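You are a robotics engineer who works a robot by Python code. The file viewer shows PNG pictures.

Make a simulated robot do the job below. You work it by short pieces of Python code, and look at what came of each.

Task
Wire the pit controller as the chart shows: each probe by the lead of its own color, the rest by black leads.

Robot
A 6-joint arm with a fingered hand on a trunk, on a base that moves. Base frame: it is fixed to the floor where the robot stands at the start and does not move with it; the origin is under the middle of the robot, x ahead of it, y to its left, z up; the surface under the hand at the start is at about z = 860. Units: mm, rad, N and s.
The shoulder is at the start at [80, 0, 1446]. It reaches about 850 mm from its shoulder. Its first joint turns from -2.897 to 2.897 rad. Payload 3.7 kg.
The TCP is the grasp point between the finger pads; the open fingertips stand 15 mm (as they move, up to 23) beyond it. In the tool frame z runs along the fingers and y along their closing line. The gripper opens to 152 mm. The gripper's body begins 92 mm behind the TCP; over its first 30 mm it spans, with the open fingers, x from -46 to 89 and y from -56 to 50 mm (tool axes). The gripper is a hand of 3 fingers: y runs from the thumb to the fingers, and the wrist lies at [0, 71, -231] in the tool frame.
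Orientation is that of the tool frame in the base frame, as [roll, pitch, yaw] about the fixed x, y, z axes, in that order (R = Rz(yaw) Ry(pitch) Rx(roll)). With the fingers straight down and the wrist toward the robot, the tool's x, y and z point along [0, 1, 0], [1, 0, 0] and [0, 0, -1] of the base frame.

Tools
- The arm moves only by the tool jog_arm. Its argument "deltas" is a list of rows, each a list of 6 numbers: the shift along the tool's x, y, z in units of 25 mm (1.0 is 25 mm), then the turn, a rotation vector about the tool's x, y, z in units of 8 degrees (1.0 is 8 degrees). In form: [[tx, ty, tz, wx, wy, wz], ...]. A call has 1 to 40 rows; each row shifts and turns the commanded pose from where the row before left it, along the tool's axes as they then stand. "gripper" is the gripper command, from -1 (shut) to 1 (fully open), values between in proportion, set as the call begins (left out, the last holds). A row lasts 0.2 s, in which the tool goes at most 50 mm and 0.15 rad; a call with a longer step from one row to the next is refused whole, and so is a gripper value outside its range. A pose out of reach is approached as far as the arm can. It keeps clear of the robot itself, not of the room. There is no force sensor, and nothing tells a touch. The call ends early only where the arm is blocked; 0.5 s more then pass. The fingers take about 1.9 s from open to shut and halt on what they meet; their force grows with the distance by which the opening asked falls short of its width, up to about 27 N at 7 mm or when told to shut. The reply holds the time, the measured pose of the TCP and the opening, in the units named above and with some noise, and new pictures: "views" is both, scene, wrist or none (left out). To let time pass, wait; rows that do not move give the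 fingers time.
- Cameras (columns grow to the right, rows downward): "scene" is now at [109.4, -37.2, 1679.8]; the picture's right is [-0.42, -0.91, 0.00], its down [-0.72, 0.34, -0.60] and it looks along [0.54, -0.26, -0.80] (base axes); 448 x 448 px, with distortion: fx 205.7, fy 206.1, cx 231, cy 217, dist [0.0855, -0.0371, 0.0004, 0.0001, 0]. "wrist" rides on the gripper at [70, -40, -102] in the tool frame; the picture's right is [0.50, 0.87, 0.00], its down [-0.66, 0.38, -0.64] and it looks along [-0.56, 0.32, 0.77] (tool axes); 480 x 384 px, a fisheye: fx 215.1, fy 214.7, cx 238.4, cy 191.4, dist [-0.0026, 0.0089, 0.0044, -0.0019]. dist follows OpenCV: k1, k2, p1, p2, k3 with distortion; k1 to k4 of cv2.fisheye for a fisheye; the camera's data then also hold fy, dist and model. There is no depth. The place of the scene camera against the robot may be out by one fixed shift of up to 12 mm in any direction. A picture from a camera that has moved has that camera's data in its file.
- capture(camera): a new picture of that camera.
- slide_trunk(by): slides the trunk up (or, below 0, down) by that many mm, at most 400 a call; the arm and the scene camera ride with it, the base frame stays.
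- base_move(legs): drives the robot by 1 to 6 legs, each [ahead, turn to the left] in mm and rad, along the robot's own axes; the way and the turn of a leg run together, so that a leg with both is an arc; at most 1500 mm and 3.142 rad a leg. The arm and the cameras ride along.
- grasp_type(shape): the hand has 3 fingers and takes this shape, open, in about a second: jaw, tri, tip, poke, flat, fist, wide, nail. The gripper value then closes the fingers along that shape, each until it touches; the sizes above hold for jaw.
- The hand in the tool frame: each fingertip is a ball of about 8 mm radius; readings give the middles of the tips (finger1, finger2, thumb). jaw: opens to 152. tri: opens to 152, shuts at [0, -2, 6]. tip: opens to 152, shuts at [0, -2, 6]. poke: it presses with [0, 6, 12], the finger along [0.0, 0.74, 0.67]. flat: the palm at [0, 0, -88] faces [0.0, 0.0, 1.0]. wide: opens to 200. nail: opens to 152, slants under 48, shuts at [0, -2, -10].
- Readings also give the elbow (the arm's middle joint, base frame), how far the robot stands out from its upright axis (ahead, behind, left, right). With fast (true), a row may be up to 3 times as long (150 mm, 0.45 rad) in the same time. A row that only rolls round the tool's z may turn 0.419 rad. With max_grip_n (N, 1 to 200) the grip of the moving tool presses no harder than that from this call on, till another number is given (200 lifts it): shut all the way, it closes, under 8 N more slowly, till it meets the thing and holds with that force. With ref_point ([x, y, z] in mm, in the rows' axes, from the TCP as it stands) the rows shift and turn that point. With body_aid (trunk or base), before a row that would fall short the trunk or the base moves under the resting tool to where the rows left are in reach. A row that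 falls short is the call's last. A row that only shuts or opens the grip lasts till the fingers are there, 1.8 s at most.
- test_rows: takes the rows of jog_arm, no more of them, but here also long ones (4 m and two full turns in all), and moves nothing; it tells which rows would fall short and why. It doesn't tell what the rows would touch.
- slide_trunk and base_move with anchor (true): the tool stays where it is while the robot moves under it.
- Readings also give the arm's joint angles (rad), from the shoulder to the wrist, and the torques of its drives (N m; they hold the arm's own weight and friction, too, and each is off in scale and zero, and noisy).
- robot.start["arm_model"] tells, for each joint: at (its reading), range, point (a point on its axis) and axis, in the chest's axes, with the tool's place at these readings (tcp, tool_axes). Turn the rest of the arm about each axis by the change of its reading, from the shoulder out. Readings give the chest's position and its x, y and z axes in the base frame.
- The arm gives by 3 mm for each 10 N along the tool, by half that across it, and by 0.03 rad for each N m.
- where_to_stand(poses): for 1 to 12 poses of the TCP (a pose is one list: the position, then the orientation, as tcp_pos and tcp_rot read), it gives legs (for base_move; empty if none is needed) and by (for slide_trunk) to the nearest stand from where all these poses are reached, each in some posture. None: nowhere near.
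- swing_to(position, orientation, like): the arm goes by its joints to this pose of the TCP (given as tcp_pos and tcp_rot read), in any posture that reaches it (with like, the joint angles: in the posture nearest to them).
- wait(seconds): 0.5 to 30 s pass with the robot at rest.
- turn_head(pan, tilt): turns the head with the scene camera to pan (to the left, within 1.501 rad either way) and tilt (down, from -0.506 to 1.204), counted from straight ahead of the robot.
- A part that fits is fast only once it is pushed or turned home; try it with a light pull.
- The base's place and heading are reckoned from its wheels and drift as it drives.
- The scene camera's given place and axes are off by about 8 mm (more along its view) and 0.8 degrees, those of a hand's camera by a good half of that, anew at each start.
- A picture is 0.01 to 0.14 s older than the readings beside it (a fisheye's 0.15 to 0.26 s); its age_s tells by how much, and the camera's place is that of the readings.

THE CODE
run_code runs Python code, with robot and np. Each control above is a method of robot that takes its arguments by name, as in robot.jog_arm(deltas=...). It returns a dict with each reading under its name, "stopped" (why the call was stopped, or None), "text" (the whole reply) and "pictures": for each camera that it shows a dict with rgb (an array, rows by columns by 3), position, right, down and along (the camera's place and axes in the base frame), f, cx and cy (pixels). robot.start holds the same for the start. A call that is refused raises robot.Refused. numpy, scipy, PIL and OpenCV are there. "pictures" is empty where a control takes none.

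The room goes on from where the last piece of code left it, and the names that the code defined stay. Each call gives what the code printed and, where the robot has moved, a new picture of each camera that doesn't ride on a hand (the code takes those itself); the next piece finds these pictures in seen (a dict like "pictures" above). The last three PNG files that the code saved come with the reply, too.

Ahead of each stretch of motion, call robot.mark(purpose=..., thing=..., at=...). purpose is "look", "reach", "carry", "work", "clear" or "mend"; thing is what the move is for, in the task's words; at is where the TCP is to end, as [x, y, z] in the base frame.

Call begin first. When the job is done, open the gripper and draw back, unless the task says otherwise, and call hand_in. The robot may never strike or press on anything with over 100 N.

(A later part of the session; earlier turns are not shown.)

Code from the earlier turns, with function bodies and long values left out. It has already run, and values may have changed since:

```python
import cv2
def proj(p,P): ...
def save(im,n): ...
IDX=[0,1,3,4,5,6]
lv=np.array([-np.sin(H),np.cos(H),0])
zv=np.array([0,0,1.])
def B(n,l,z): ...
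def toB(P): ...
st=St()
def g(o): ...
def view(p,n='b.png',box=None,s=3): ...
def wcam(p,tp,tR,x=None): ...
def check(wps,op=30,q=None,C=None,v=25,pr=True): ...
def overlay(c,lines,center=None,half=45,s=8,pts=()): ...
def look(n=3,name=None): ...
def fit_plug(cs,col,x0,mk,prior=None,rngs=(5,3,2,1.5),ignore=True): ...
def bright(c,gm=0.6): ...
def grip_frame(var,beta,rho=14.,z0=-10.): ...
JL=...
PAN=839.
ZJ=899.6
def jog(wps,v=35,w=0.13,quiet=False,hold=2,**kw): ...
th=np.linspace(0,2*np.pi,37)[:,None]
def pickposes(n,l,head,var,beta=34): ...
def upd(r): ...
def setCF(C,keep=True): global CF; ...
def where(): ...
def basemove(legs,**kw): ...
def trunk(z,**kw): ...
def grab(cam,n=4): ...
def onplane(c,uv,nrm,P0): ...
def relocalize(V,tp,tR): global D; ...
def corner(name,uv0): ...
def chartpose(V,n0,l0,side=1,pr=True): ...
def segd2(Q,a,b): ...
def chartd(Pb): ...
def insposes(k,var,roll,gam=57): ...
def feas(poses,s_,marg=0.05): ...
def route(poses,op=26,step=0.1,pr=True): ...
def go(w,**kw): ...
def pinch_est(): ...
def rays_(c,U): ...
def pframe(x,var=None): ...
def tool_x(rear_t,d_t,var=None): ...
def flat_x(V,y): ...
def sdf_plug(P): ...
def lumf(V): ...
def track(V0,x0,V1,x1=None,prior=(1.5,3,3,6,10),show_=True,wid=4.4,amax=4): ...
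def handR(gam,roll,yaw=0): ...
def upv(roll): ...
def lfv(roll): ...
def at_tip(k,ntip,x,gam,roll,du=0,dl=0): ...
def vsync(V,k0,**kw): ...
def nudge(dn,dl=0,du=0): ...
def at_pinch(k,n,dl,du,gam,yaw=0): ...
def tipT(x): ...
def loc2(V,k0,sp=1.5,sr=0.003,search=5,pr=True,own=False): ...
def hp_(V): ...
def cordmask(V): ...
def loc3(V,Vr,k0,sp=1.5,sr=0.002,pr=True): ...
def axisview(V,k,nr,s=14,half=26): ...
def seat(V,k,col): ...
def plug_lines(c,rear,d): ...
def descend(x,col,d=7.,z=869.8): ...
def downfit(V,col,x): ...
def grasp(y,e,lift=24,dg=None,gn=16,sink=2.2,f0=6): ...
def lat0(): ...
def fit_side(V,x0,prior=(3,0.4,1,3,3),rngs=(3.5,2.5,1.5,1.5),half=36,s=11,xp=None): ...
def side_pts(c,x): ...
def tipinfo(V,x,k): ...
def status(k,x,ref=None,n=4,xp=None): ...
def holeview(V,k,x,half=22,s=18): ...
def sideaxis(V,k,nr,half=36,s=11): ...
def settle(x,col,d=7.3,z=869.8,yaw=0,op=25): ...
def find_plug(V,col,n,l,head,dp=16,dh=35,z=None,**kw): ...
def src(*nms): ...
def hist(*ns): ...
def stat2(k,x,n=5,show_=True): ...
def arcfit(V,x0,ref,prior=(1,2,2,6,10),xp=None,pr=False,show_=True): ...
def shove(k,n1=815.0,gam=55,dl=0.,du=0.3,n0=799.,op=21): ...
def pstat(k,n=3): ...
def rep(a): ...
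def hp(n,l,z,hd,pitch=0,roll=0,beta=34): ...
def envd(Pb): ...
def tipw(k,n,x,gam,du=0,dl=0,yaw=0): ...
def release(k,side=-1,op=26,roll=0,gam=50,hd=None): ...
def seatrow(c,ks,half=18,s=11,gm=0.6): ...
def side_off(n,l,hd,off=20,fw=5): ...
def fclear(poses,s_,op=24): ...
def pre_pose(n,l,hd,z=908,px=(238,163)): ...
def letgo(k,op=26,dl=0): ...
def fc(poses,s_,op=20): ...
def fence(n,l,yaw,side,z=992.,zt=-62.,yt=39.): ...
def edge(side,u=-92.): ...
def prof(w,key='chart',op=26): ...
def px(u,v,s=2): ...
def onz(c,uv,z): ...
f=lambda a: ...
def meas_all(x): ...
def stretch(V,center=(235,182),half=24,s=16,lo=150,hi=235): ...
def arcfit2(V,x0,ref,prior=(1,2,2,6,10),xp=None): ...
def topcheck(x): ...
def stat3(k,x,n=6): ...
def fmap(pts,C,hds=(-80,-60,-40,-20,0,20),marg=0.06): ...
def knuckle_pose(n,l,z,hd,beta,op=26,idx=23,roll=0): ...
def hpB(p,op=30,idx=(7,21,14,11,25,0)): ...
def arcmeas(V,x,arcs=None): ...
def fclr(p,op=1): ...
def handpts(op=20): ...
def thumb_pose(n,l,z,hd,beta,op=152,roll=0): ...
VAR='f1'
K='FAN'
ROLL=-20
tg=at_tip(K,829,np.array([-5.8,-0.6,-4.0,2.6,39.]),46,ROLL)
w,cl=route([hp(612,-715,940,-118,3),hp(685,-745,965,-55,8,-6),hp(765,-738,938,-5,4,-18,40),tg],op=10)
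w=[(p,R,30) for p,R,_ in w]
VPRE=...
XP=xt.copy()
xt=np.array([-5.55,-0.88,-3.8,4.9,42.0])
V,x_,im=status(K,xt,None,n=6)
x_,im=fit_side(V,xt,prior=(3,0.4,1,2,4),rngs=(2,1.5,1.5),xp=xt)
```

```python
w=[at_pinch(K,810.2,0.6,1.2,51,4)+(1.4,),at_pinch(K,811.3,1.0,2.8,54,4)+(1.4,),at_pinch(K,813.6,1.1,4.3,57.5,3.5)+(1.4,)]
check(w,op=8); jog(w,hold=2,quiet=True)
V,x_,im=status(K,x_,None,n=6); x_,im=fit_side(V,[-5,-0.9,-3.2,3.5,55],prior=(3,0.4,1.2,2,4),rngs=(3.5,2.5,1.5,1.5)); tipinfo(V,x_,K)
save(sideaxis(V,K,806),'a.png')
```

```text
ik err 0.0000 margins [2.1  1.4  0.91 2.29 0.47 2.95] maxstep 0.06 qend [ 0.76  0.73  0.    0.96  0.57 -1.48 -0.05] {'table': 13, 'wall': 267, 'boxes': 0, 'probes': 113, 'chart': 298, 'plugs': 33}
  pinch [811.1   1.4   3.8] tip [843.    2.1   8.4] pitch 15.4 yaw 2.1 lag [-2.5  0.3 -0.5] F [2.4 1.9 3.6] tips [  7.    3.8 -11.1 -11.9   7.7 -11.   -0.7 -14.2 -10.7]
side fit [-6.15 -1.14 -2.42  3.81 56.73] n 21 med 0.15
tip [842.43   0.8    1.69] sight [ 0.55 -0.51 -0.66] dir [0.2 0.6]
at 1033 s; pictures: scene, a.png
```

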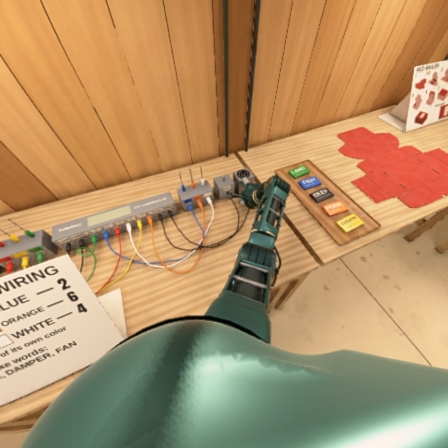

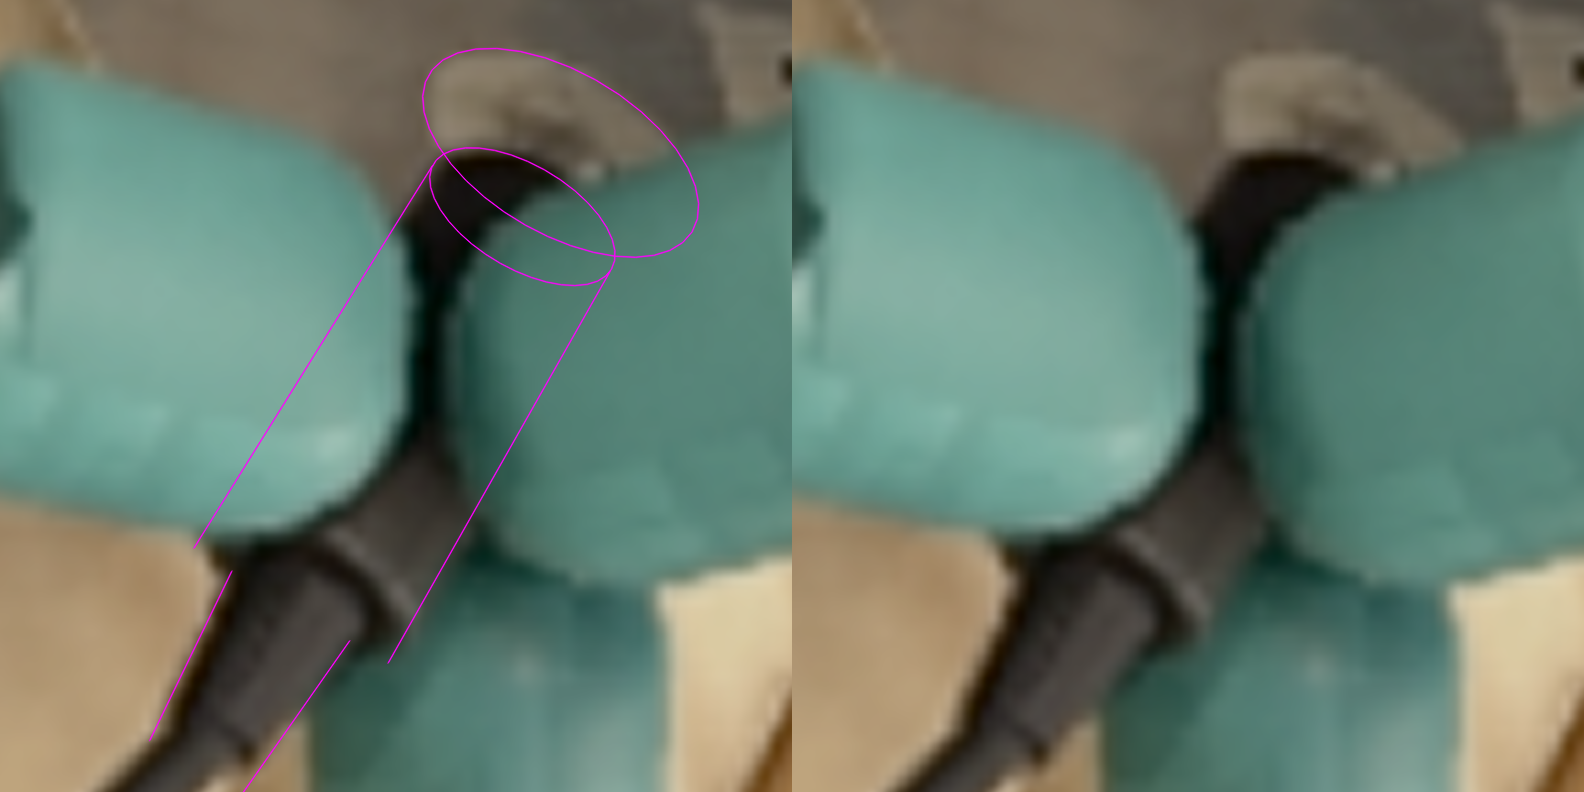

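```python
jog([(st.cp,st.cR),at_pinch(K,814.5,1.1,3.7,57.6,3.5)+(1.6,),at_pinch(K,825.5,1.1,3.9,58.8,3.5)+(2.2,)],hold=2,quiet=True,max_grip_n=26)
V=pstat(K,8); save(sideaxis(V,K,811),'a.png')
```

```text
pinch [818.4   0.9   2.3] lag [-7.1 -0.2 -1.7] F [10.7  2.7  3.9] tips [  2.1   1.8 -18.5 -12.2   7.4 -11.2   0.2 -13.9 -10.1]
at 1035 s; pictures: scene, a.png
```

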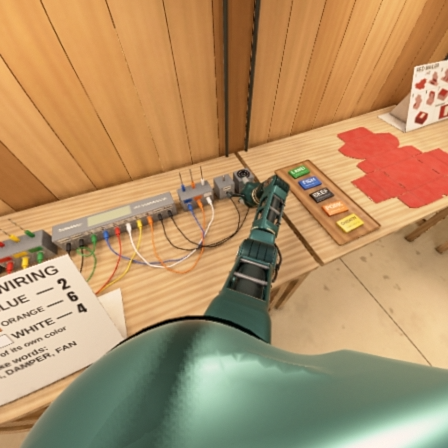

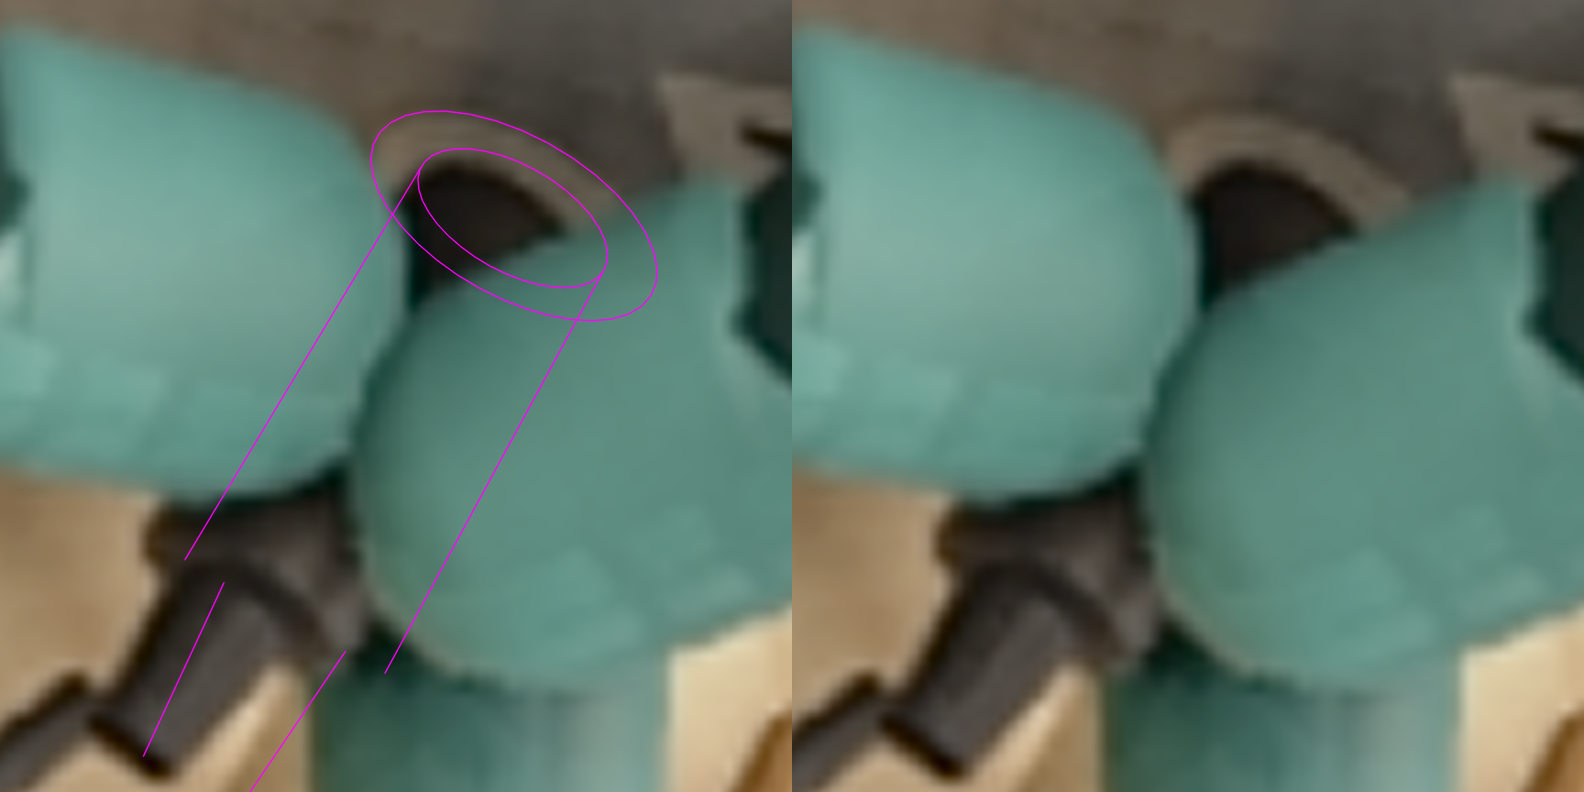

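```python
V=pstat(K,12); view(V,'w.png',s=3); save(sideaxis(V,K,811),'a.png'); S=grab('scene',8); view(S,'s.png',box=(120,140,320,300),s=7)
```

```text
pinch [818.4   0.9   2.3] lag [-7.1 -0.2 -1.7] F [10.7  2.7  3.9] tips [  2.1   1.8 -18.5 -12.2   7.4 -11.2   0.2 -13.9 -10.1]
at 1035 s; pictures: w.png, a.png, s.png
```

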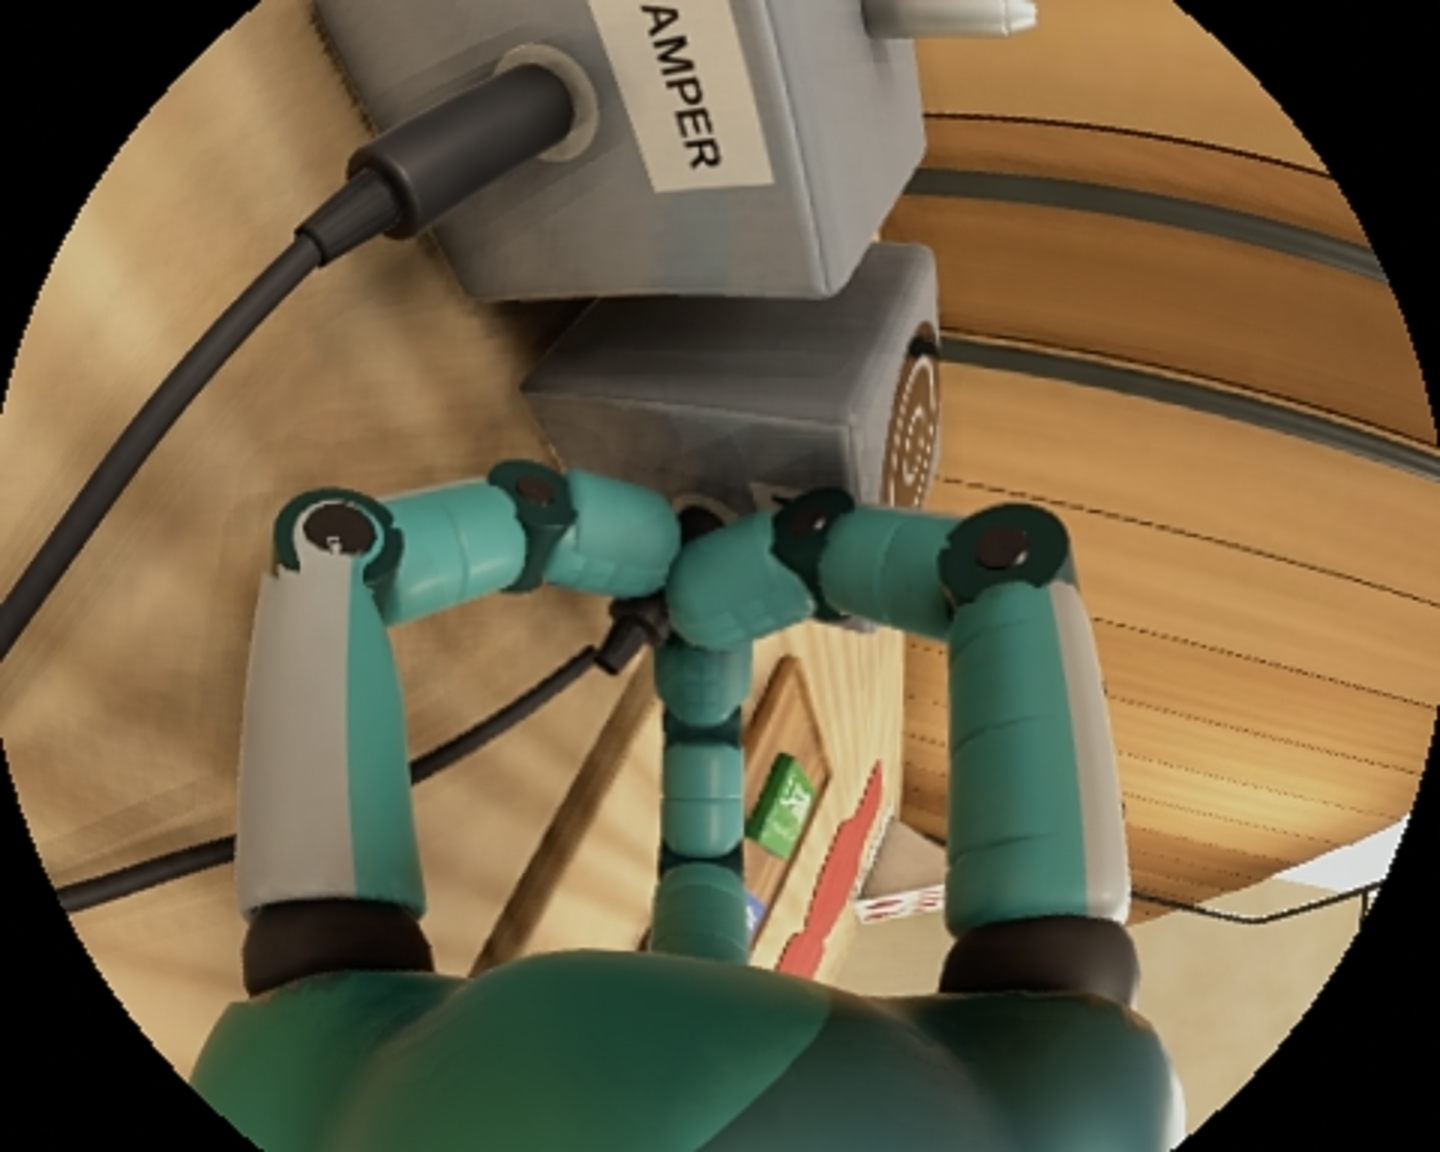

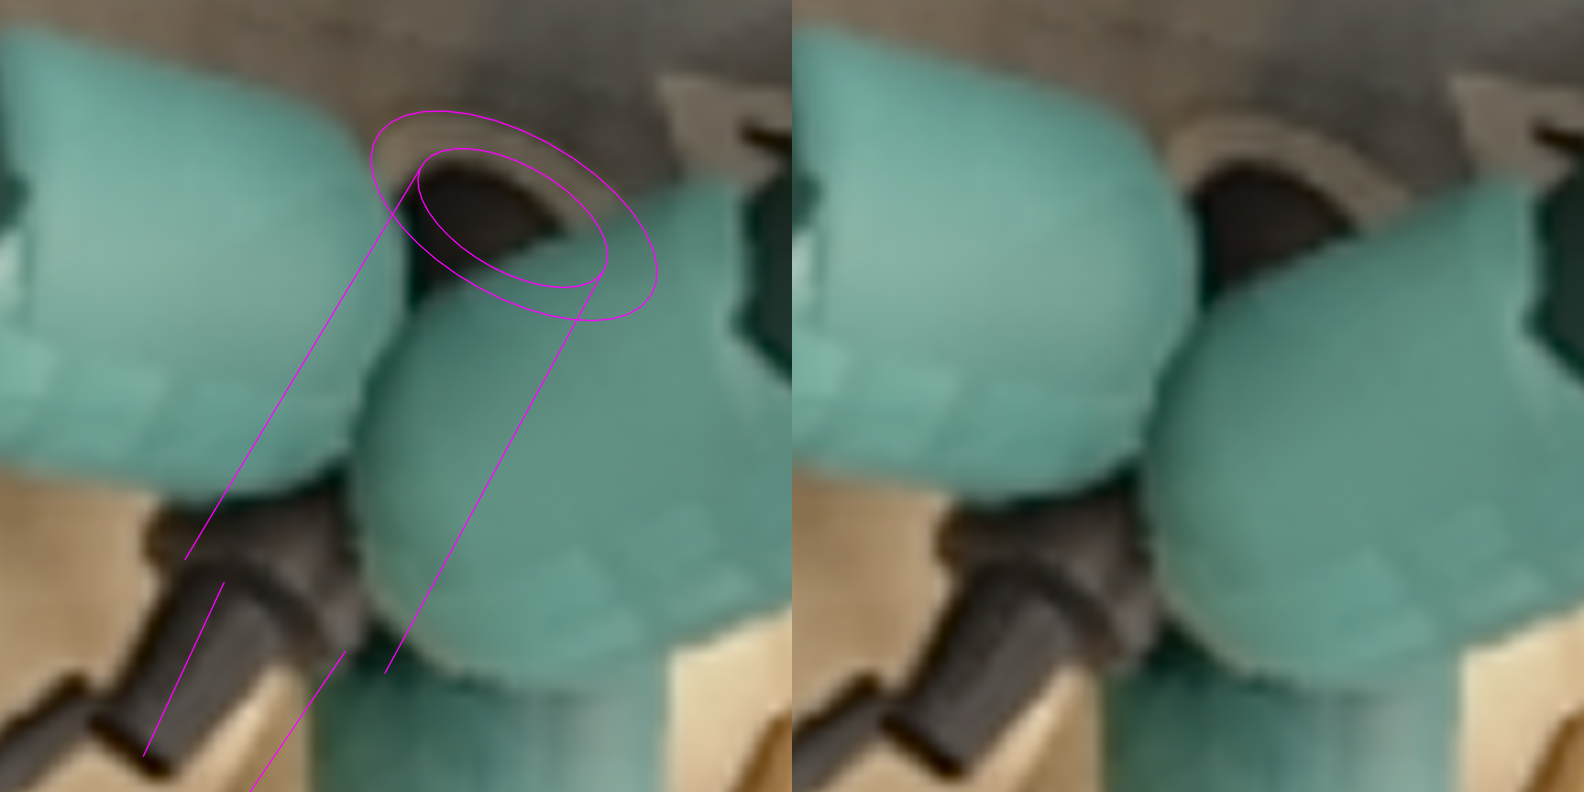

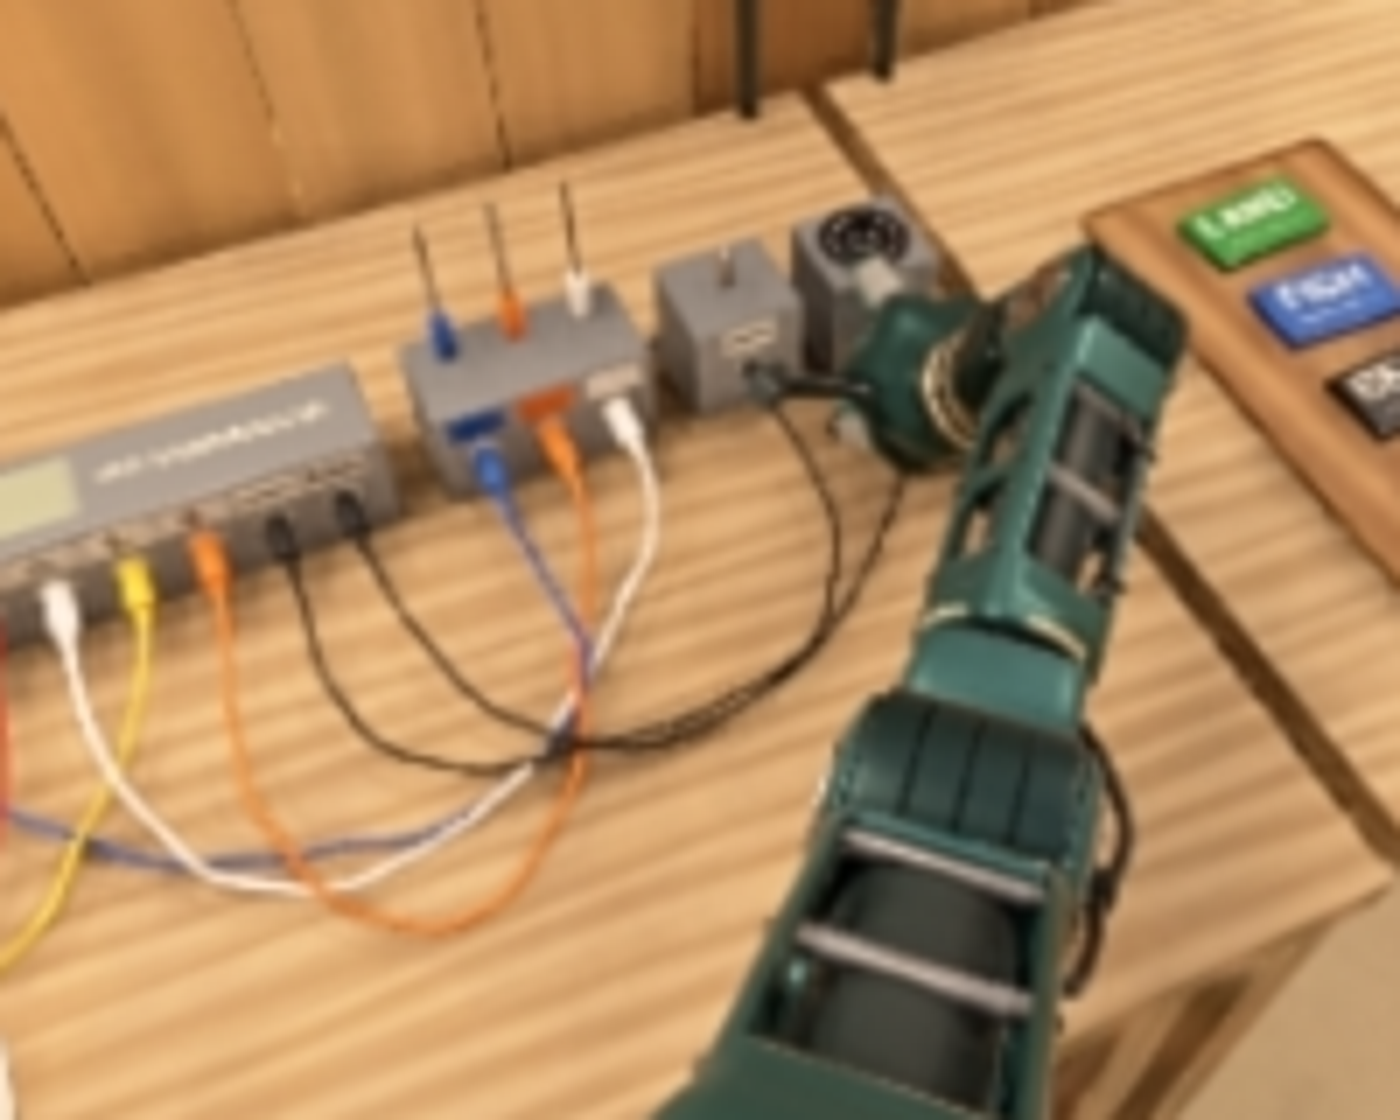

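```python
Vs,pin=shove(K,dl=0.3,du=-0.2,n0=801.8,gam=55); save(sideaxis(Vs,K,811),'a.png'); view(Vs,'w.png',s=2); print(st.tips.ravel())
```

```text
ik err 0.0001 margins [2.09 1.36 0.82 2.27 0.45 2.92] maxstep 0.08 qend [ 0.78  0.76  0.    0.93  0.54 -1.55 -0.08] {'table': 7, 'wall': 261, 'boxes': -3, 'probes': 119, 'chart': 301, 'plugs': 32}
open: pinch [802.7   0.6   0.8]
[ 17.1   9.9  -9.1 -15.5   9.6 -10.   -0.6 -19.9  -8.9]
at 1039 s; pictures: scene, a.png, w.png
```

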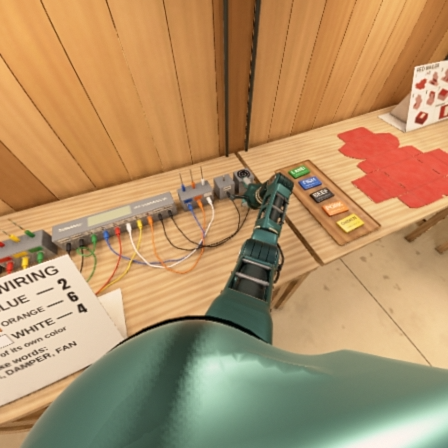

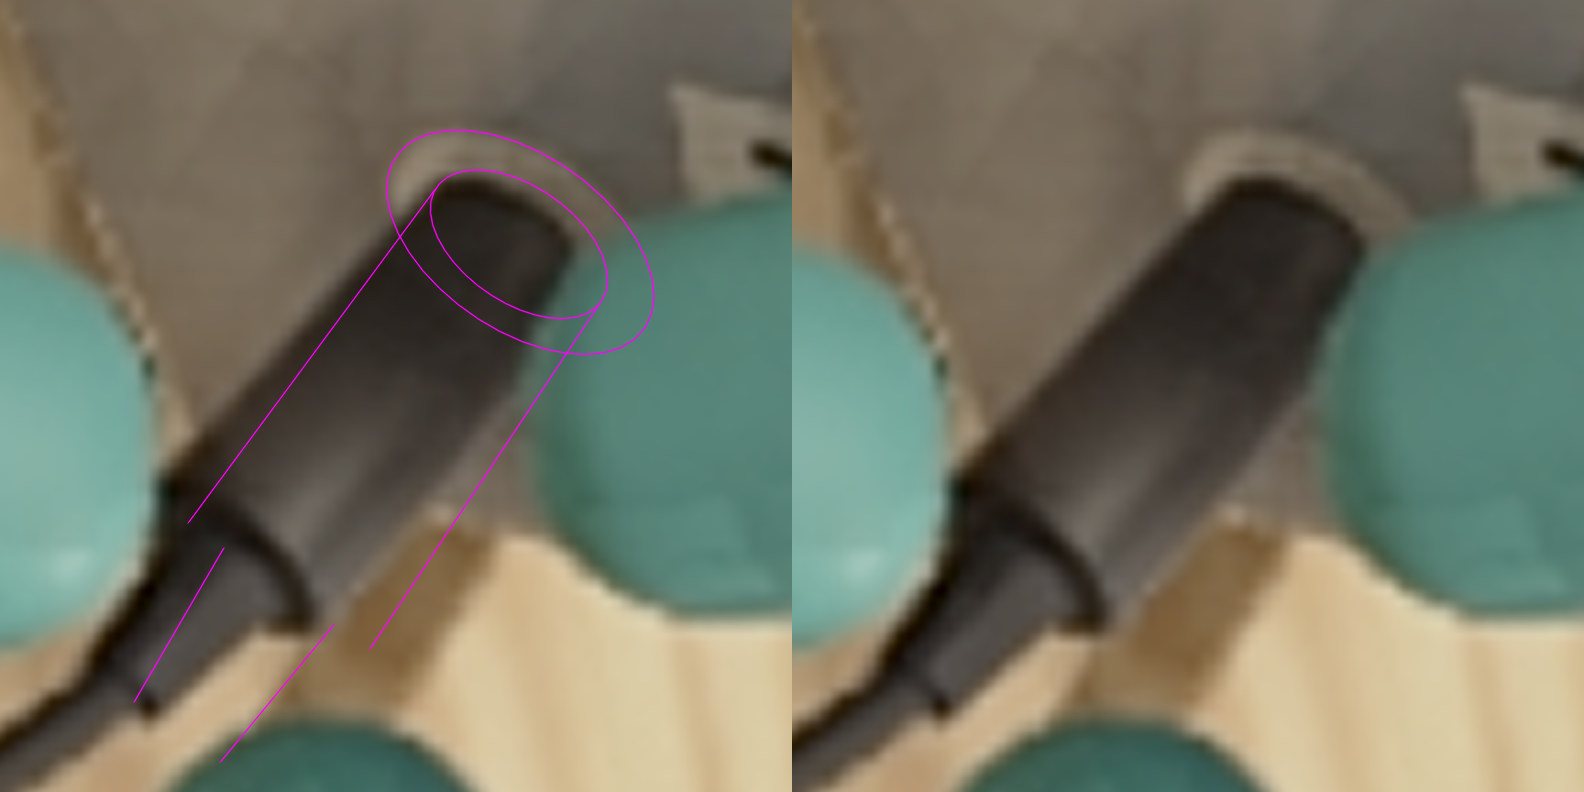

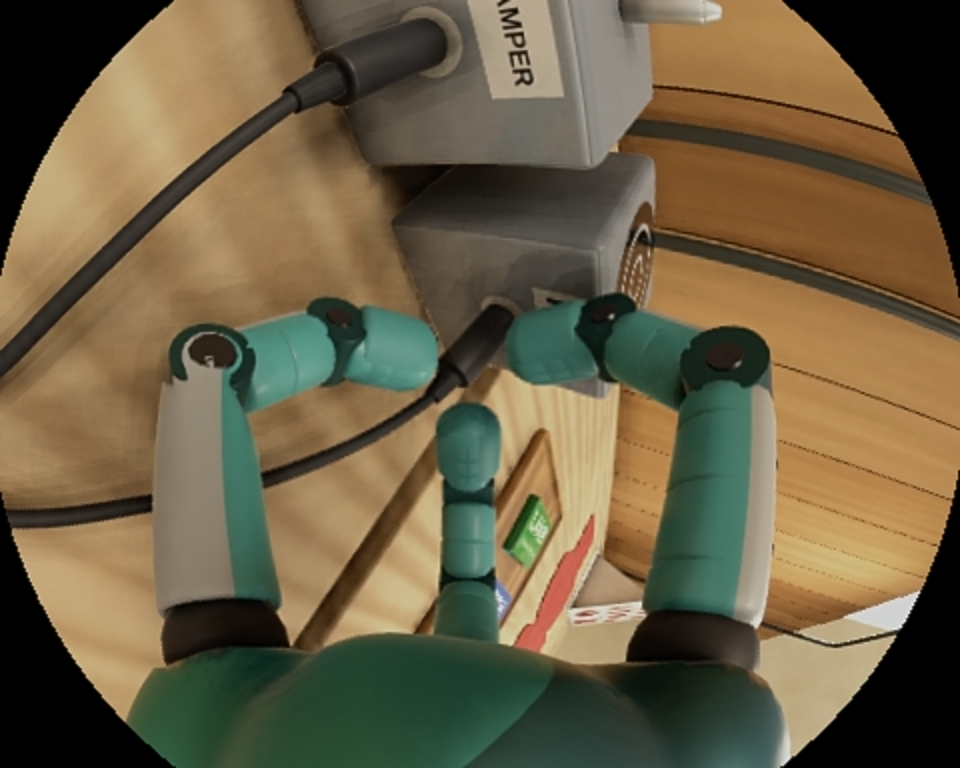

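```python
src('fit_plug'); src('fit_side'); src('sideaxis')
V=look(20,'shove0'); V['loc']=loc3(V,VPRE,K,pr=True); c=wcam(V,*V['loc'])
save(np.hstack([stretch(c,(240,175),half=36,s=12,lo=10,hi=170),sideaxis(V,K,811)[:,:792][:864] if False else stretch(c,(205,32),half=30,s=14.4,lo=10,hi=170)]),'a.png')
```

```text
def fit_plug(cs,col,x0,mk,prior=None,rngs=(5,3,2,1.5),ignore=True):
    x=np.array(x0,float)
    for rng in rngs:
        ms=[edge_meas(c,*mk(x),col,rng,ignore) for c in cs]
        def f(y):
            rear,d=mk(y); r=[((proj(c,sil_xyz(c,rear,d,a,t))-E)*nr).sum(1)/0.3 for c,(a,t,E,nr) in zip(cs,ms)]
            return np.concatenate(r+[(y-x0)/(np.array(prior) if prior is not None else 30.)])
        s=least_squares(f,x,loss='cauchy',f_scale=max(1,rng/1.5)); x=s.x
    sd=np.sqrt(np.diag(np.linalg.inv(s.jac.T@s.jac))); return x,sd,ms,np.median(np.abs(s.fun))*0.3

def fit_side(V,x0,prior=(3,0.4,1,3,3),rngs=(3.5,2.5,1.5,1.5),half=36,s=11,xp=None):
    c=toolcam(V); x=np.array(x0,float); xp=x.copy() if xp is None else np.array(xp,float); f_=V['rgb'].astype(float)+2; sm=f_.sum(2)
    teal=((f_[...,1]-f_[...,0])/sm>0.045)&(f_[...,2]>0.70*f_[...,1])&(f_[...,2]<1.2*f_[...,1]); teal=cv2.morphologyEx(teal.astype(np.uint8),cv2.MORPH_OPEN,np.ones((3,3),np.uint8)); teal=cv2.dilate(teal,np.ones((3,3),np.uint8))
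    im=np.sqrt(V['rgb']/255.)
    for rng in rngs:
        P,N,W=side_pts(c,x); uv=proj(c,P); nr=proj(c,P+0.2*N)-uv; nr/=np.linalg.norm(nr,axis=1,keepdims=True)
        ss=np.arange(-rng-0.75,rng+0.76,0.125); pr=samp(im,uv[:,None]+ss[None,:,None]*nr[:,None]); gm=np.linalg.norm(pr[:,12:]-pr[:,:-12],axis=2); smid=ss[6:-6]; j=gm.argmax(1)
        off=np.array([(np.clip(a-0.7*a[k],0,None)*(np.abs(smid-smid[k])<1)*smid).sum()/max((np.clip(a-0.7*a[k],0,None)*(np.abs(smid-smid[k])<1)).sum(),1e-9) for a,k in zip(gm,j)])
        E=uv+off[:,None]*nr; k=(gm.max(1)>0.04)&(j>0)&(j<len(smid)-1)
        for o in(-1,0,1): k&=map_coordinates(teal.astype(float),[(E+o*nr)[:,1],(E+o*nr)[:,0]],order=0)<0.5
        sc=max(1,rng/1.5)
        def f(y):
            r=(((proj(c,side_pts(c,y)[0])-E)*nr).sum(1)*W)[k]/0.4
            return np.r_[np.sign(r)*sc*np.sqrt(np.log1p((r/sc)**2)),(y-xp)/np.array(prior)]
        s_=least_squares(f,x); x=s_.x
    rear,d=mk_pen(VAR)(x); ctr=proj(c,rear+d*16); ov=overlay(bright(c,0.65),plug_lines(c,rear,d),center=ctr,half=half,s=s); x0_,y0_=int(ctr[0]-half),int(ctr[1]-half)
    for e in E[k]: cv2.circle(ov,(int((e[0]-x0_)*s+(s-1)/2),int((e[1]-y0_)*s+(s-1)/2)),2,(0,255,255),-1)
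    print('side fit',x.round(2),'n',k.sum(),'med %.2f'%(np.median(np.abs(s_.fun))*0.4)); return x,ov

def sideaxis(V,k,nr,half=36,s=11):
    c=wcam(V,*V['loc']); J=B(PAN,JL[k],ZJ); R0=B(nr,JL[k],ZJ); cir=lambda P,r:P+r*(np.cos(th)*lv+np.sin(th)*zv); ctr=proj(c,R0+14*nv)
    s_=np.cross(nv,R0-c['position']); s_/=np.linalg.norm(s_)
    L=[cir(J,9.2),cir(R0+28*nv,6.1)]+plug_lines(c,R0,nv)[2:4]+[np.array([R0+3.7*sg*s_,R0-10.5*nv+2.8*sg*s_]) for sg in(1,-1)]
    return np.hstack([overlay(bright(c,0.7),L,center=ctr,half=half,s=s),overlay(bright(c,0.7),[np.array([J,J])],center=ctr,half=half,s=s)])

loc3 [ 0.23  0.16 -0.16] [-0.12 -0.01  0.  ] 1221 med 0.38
at 1039 s; pictures: a.png
```

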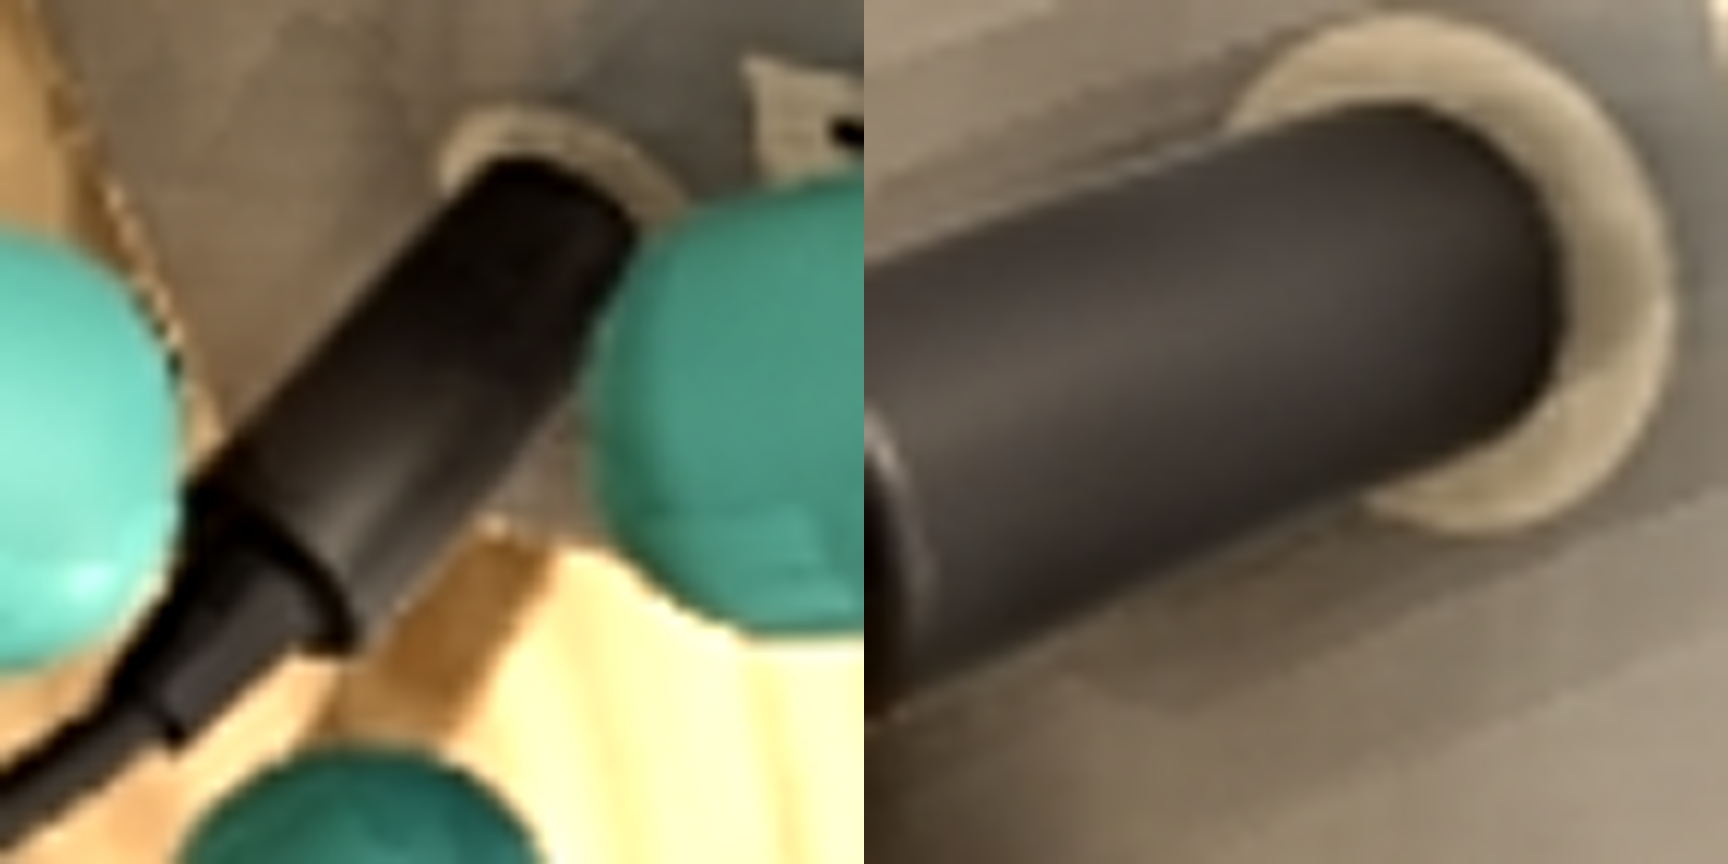

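```python
def seatfit(cs,k,col,x0=(0.3,0,0,0,0),prior=(3,0.6,0.6,8,8),rngs=(4,3,2,1.5),half=36,s=11,pr=True):
    def mk(y):
        d=B(1,np.tan(np.radians(y[3])),np.tan(np.radians(y[4]))); d/=np.linalg.norm(d); return B(PAN-y[0],JL[k]+y[1],ZJ+y[2])-28*d,d
    x,sd,ms,med=fit_plug(cs,col,np.array(x0,float),mk,prior=prior,rngs=rngs); c=cs[0]; r_,d_=mk(x); ctr=proj(c,r_+14*d_)
    ov=overlay(bright(c,0.65),plug_lines(c,r_,d_)[:4]+[B(PAN,JL[k],ZJ)+9.2*(np.cos(th)*lv+np.sin(th)*zv)],center=ctr,half=half,s=s)
    for e in ms[0][2]: cv2.circle(ov,(int((e[0]-int(ctr[0]-half))*s+(s-1)/2),int((e[1]-int(ctr[1]-half))*s+(s-1)/2)),2,(0,255,255),-1)
    if pr: print(k,'gap,l,z,yaw,pitch',x.round(2),'sd',sd.round(2),'med %.2f'%med,[len(m[0]) for m in ms])
    return x,ov
x1,o1=seatfit([c],'FAN','black',x0=(1,0,0,-3,6))
print(proj(c,B(826,JL['DAMPER'],ZJ)))
try:
    x2,o2=seatfit([c],'DAMPER','black',half=26,s=15)
    save(np.hstack([o1[:780],o2[:780]]),'a.png')
except Exception as ex: print(ex); save(o1,'a.png')
```

```text
FAN gap,l,z,yaw,pitch [-0.36 -1.44 -1.59 -2.93  4.69] sd [0.7  0.71 0.59 2.56 2.2 ] med 0.14 [23]
[194.25141086  27.01287464]
DAMPER gap,l,z,yaw,pitch [-1.56 -0.66 -1.48 -1.06  2.9 ] sd [0.52 0.11 0.32 0.34 1.21] med 0.19 [34]
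at 1039 s; pictures: a.png
```

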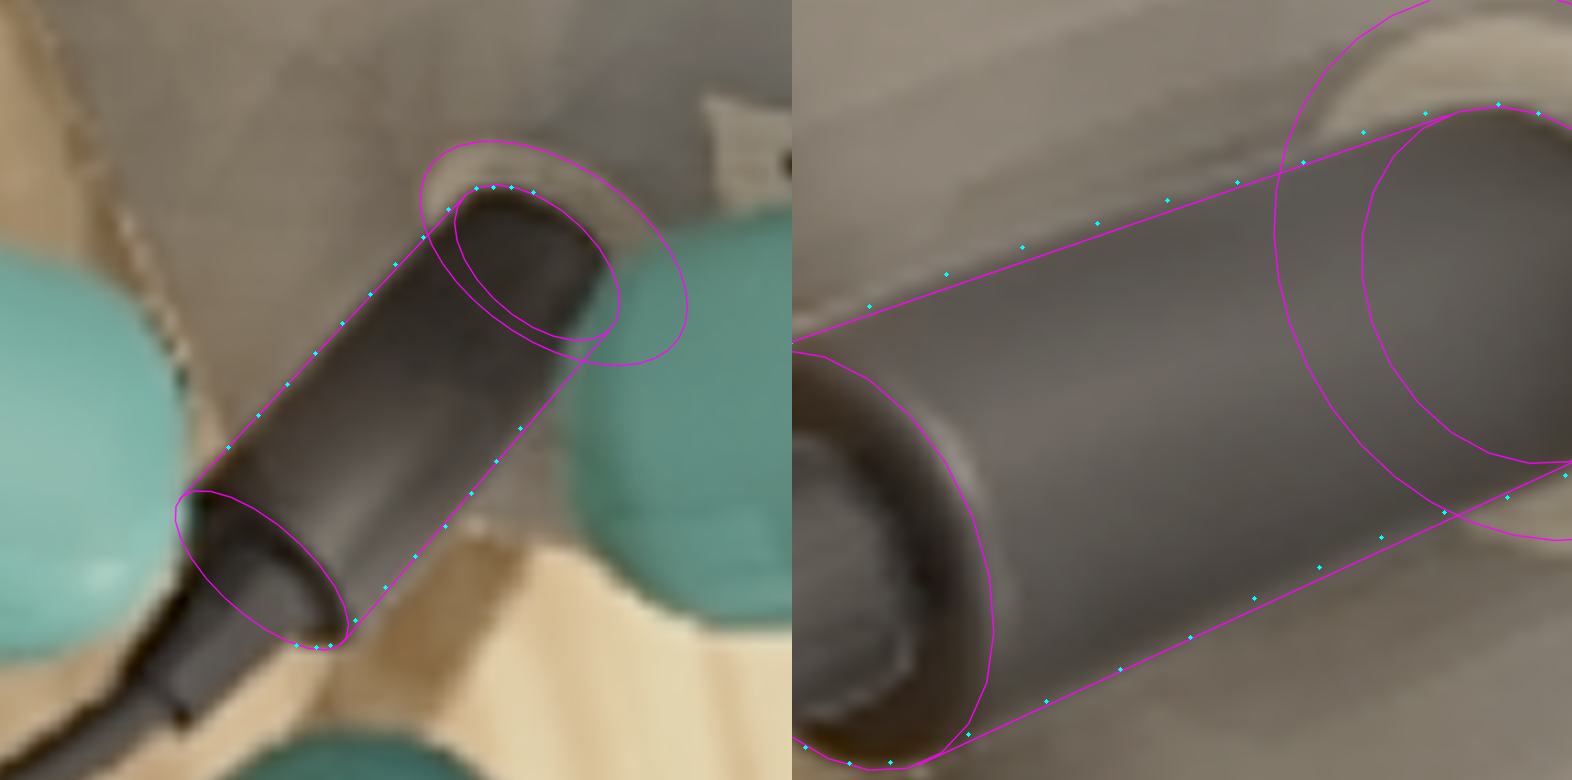

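```python
jog([(nudge(-0.3,1.6,-2.7),st.cR,3.2),(nudge(-0.3,1.6,-2.7),st.cR)],hold=1,gripper=g(3.5),max_grip_n=26,quiet=True)
V=pstat(K,4); im0=sideaxis(V,K,810)[:,:792]
jog([(nudge(1.5,0.4-st.pin[1],1.0-st.pin[2]),st.cR,1.4)],hold=2,quiet=True)
V=pstat(K,8); save(np.hstack([im0,sideaxis(V,K,810)[:,:792]]),'a.png')
```

```text
pinch [801.7   0.9  -1.7] lag [ 0.2 -1.1  1.2] F [0.3 3.2 0.7] tips [  4.5   3.4 -14.1  -9.    6.1 -11.5   0.2 -10.9 -11.2]
  pinch [800.5   1.3  -0.6] lag [-2.5 -0.2 -0.4] F [3.7 2.1 1.1] tips [  4.9   2.9 -12.2  -9.6   5.7  -9.8  -0.3 -11.3  -9.7]
at 1041 s; pictures: scene, a.png
```

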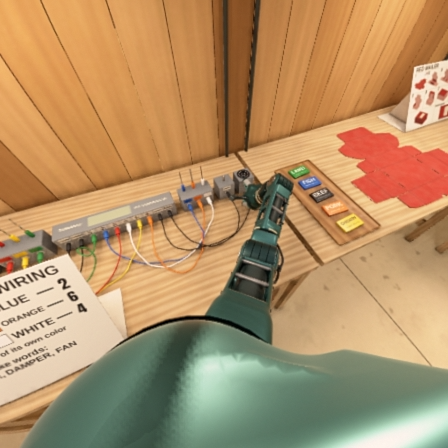

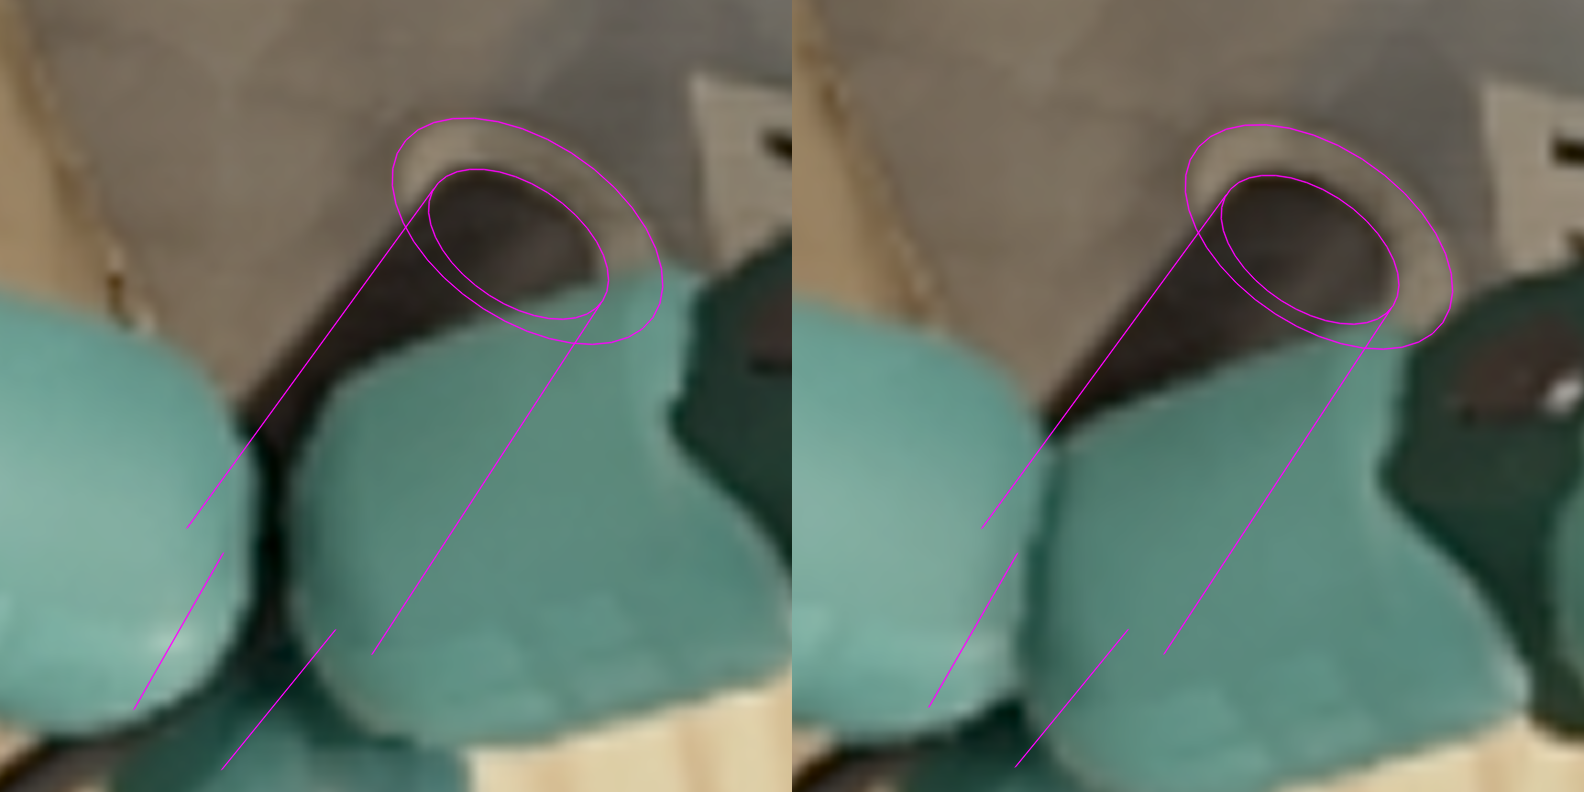

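```python
jog([(nudge(2.0,-1.3,2.2),st.cR,1.3),(nudge(9.0,-1.3,2.6),st.cR,2.4)],hold=2,quiet=True)
V=pstat(K,8); save(sideaxis(V,K,811),'a.png')
```

```text
pinch [802.6  -0.2   0.9] lag [-9.4 -0.3 -1.6] F [14.3  1.3  1.5] tips [  5.6   3.1 -13.   -9.6   5.7  -9.8  -0.3 -11.3  -9.7]
at 1043 s; pictures: scene, a.png
```

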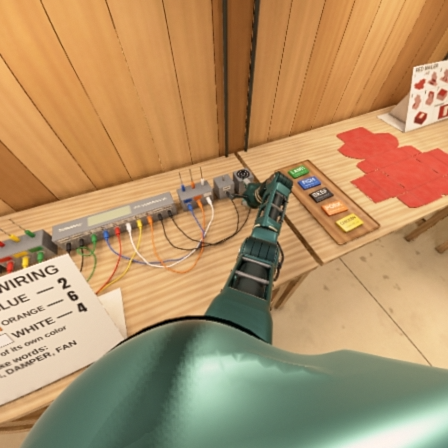

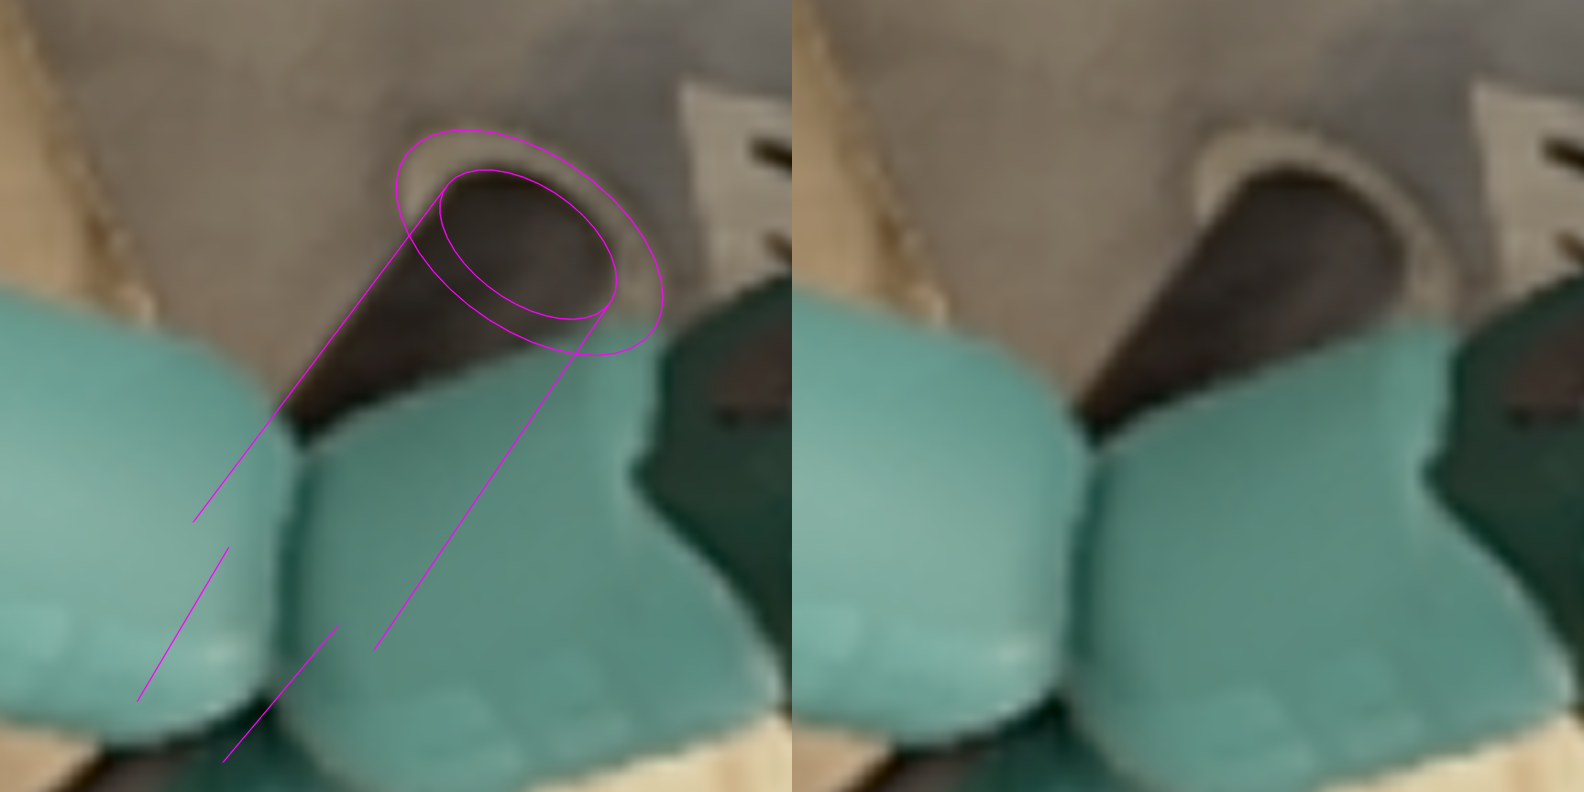

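```python
jog([(nudge(3.5,0,0.3),st.cR,2)],hold=1,quiet=True)
V=pstat(K,4); im0=sideaxis(V,K,811)[:,:792]
c=letgo(K,dl=14); V=look(12,'seat FAN'); V['loc']=loc3(V,VPRE,K,pr=False)
save(np.hstack([im0,sideaxis(V,K,811)]),'a.png'); view(V,'w.png',s=2)
```

```text
pinch [802.7  -0.4   0.9] lag [-12.8  -0.6  -1.9] F [20.1  1.6  1.8] tips [  5.6   3.1 -13.   -9.6   5.7  -9.8   0.  -11.4 -10.7]
ik err 0.0001 margins [2.08 1.41 0.91 2.32 0.26 2.92] maxstep 0.12 qend [ 0.77  0.64  0.    1.29  0.55 -1.75  0.04] {'table': 9, 'wall': 272, 'boxes': 8, 'probes': 132, 'chart': 292, 'plugs': 37}
test(7 rows): every row is in reach
at 1047 s; pictures: scene, w.png
```

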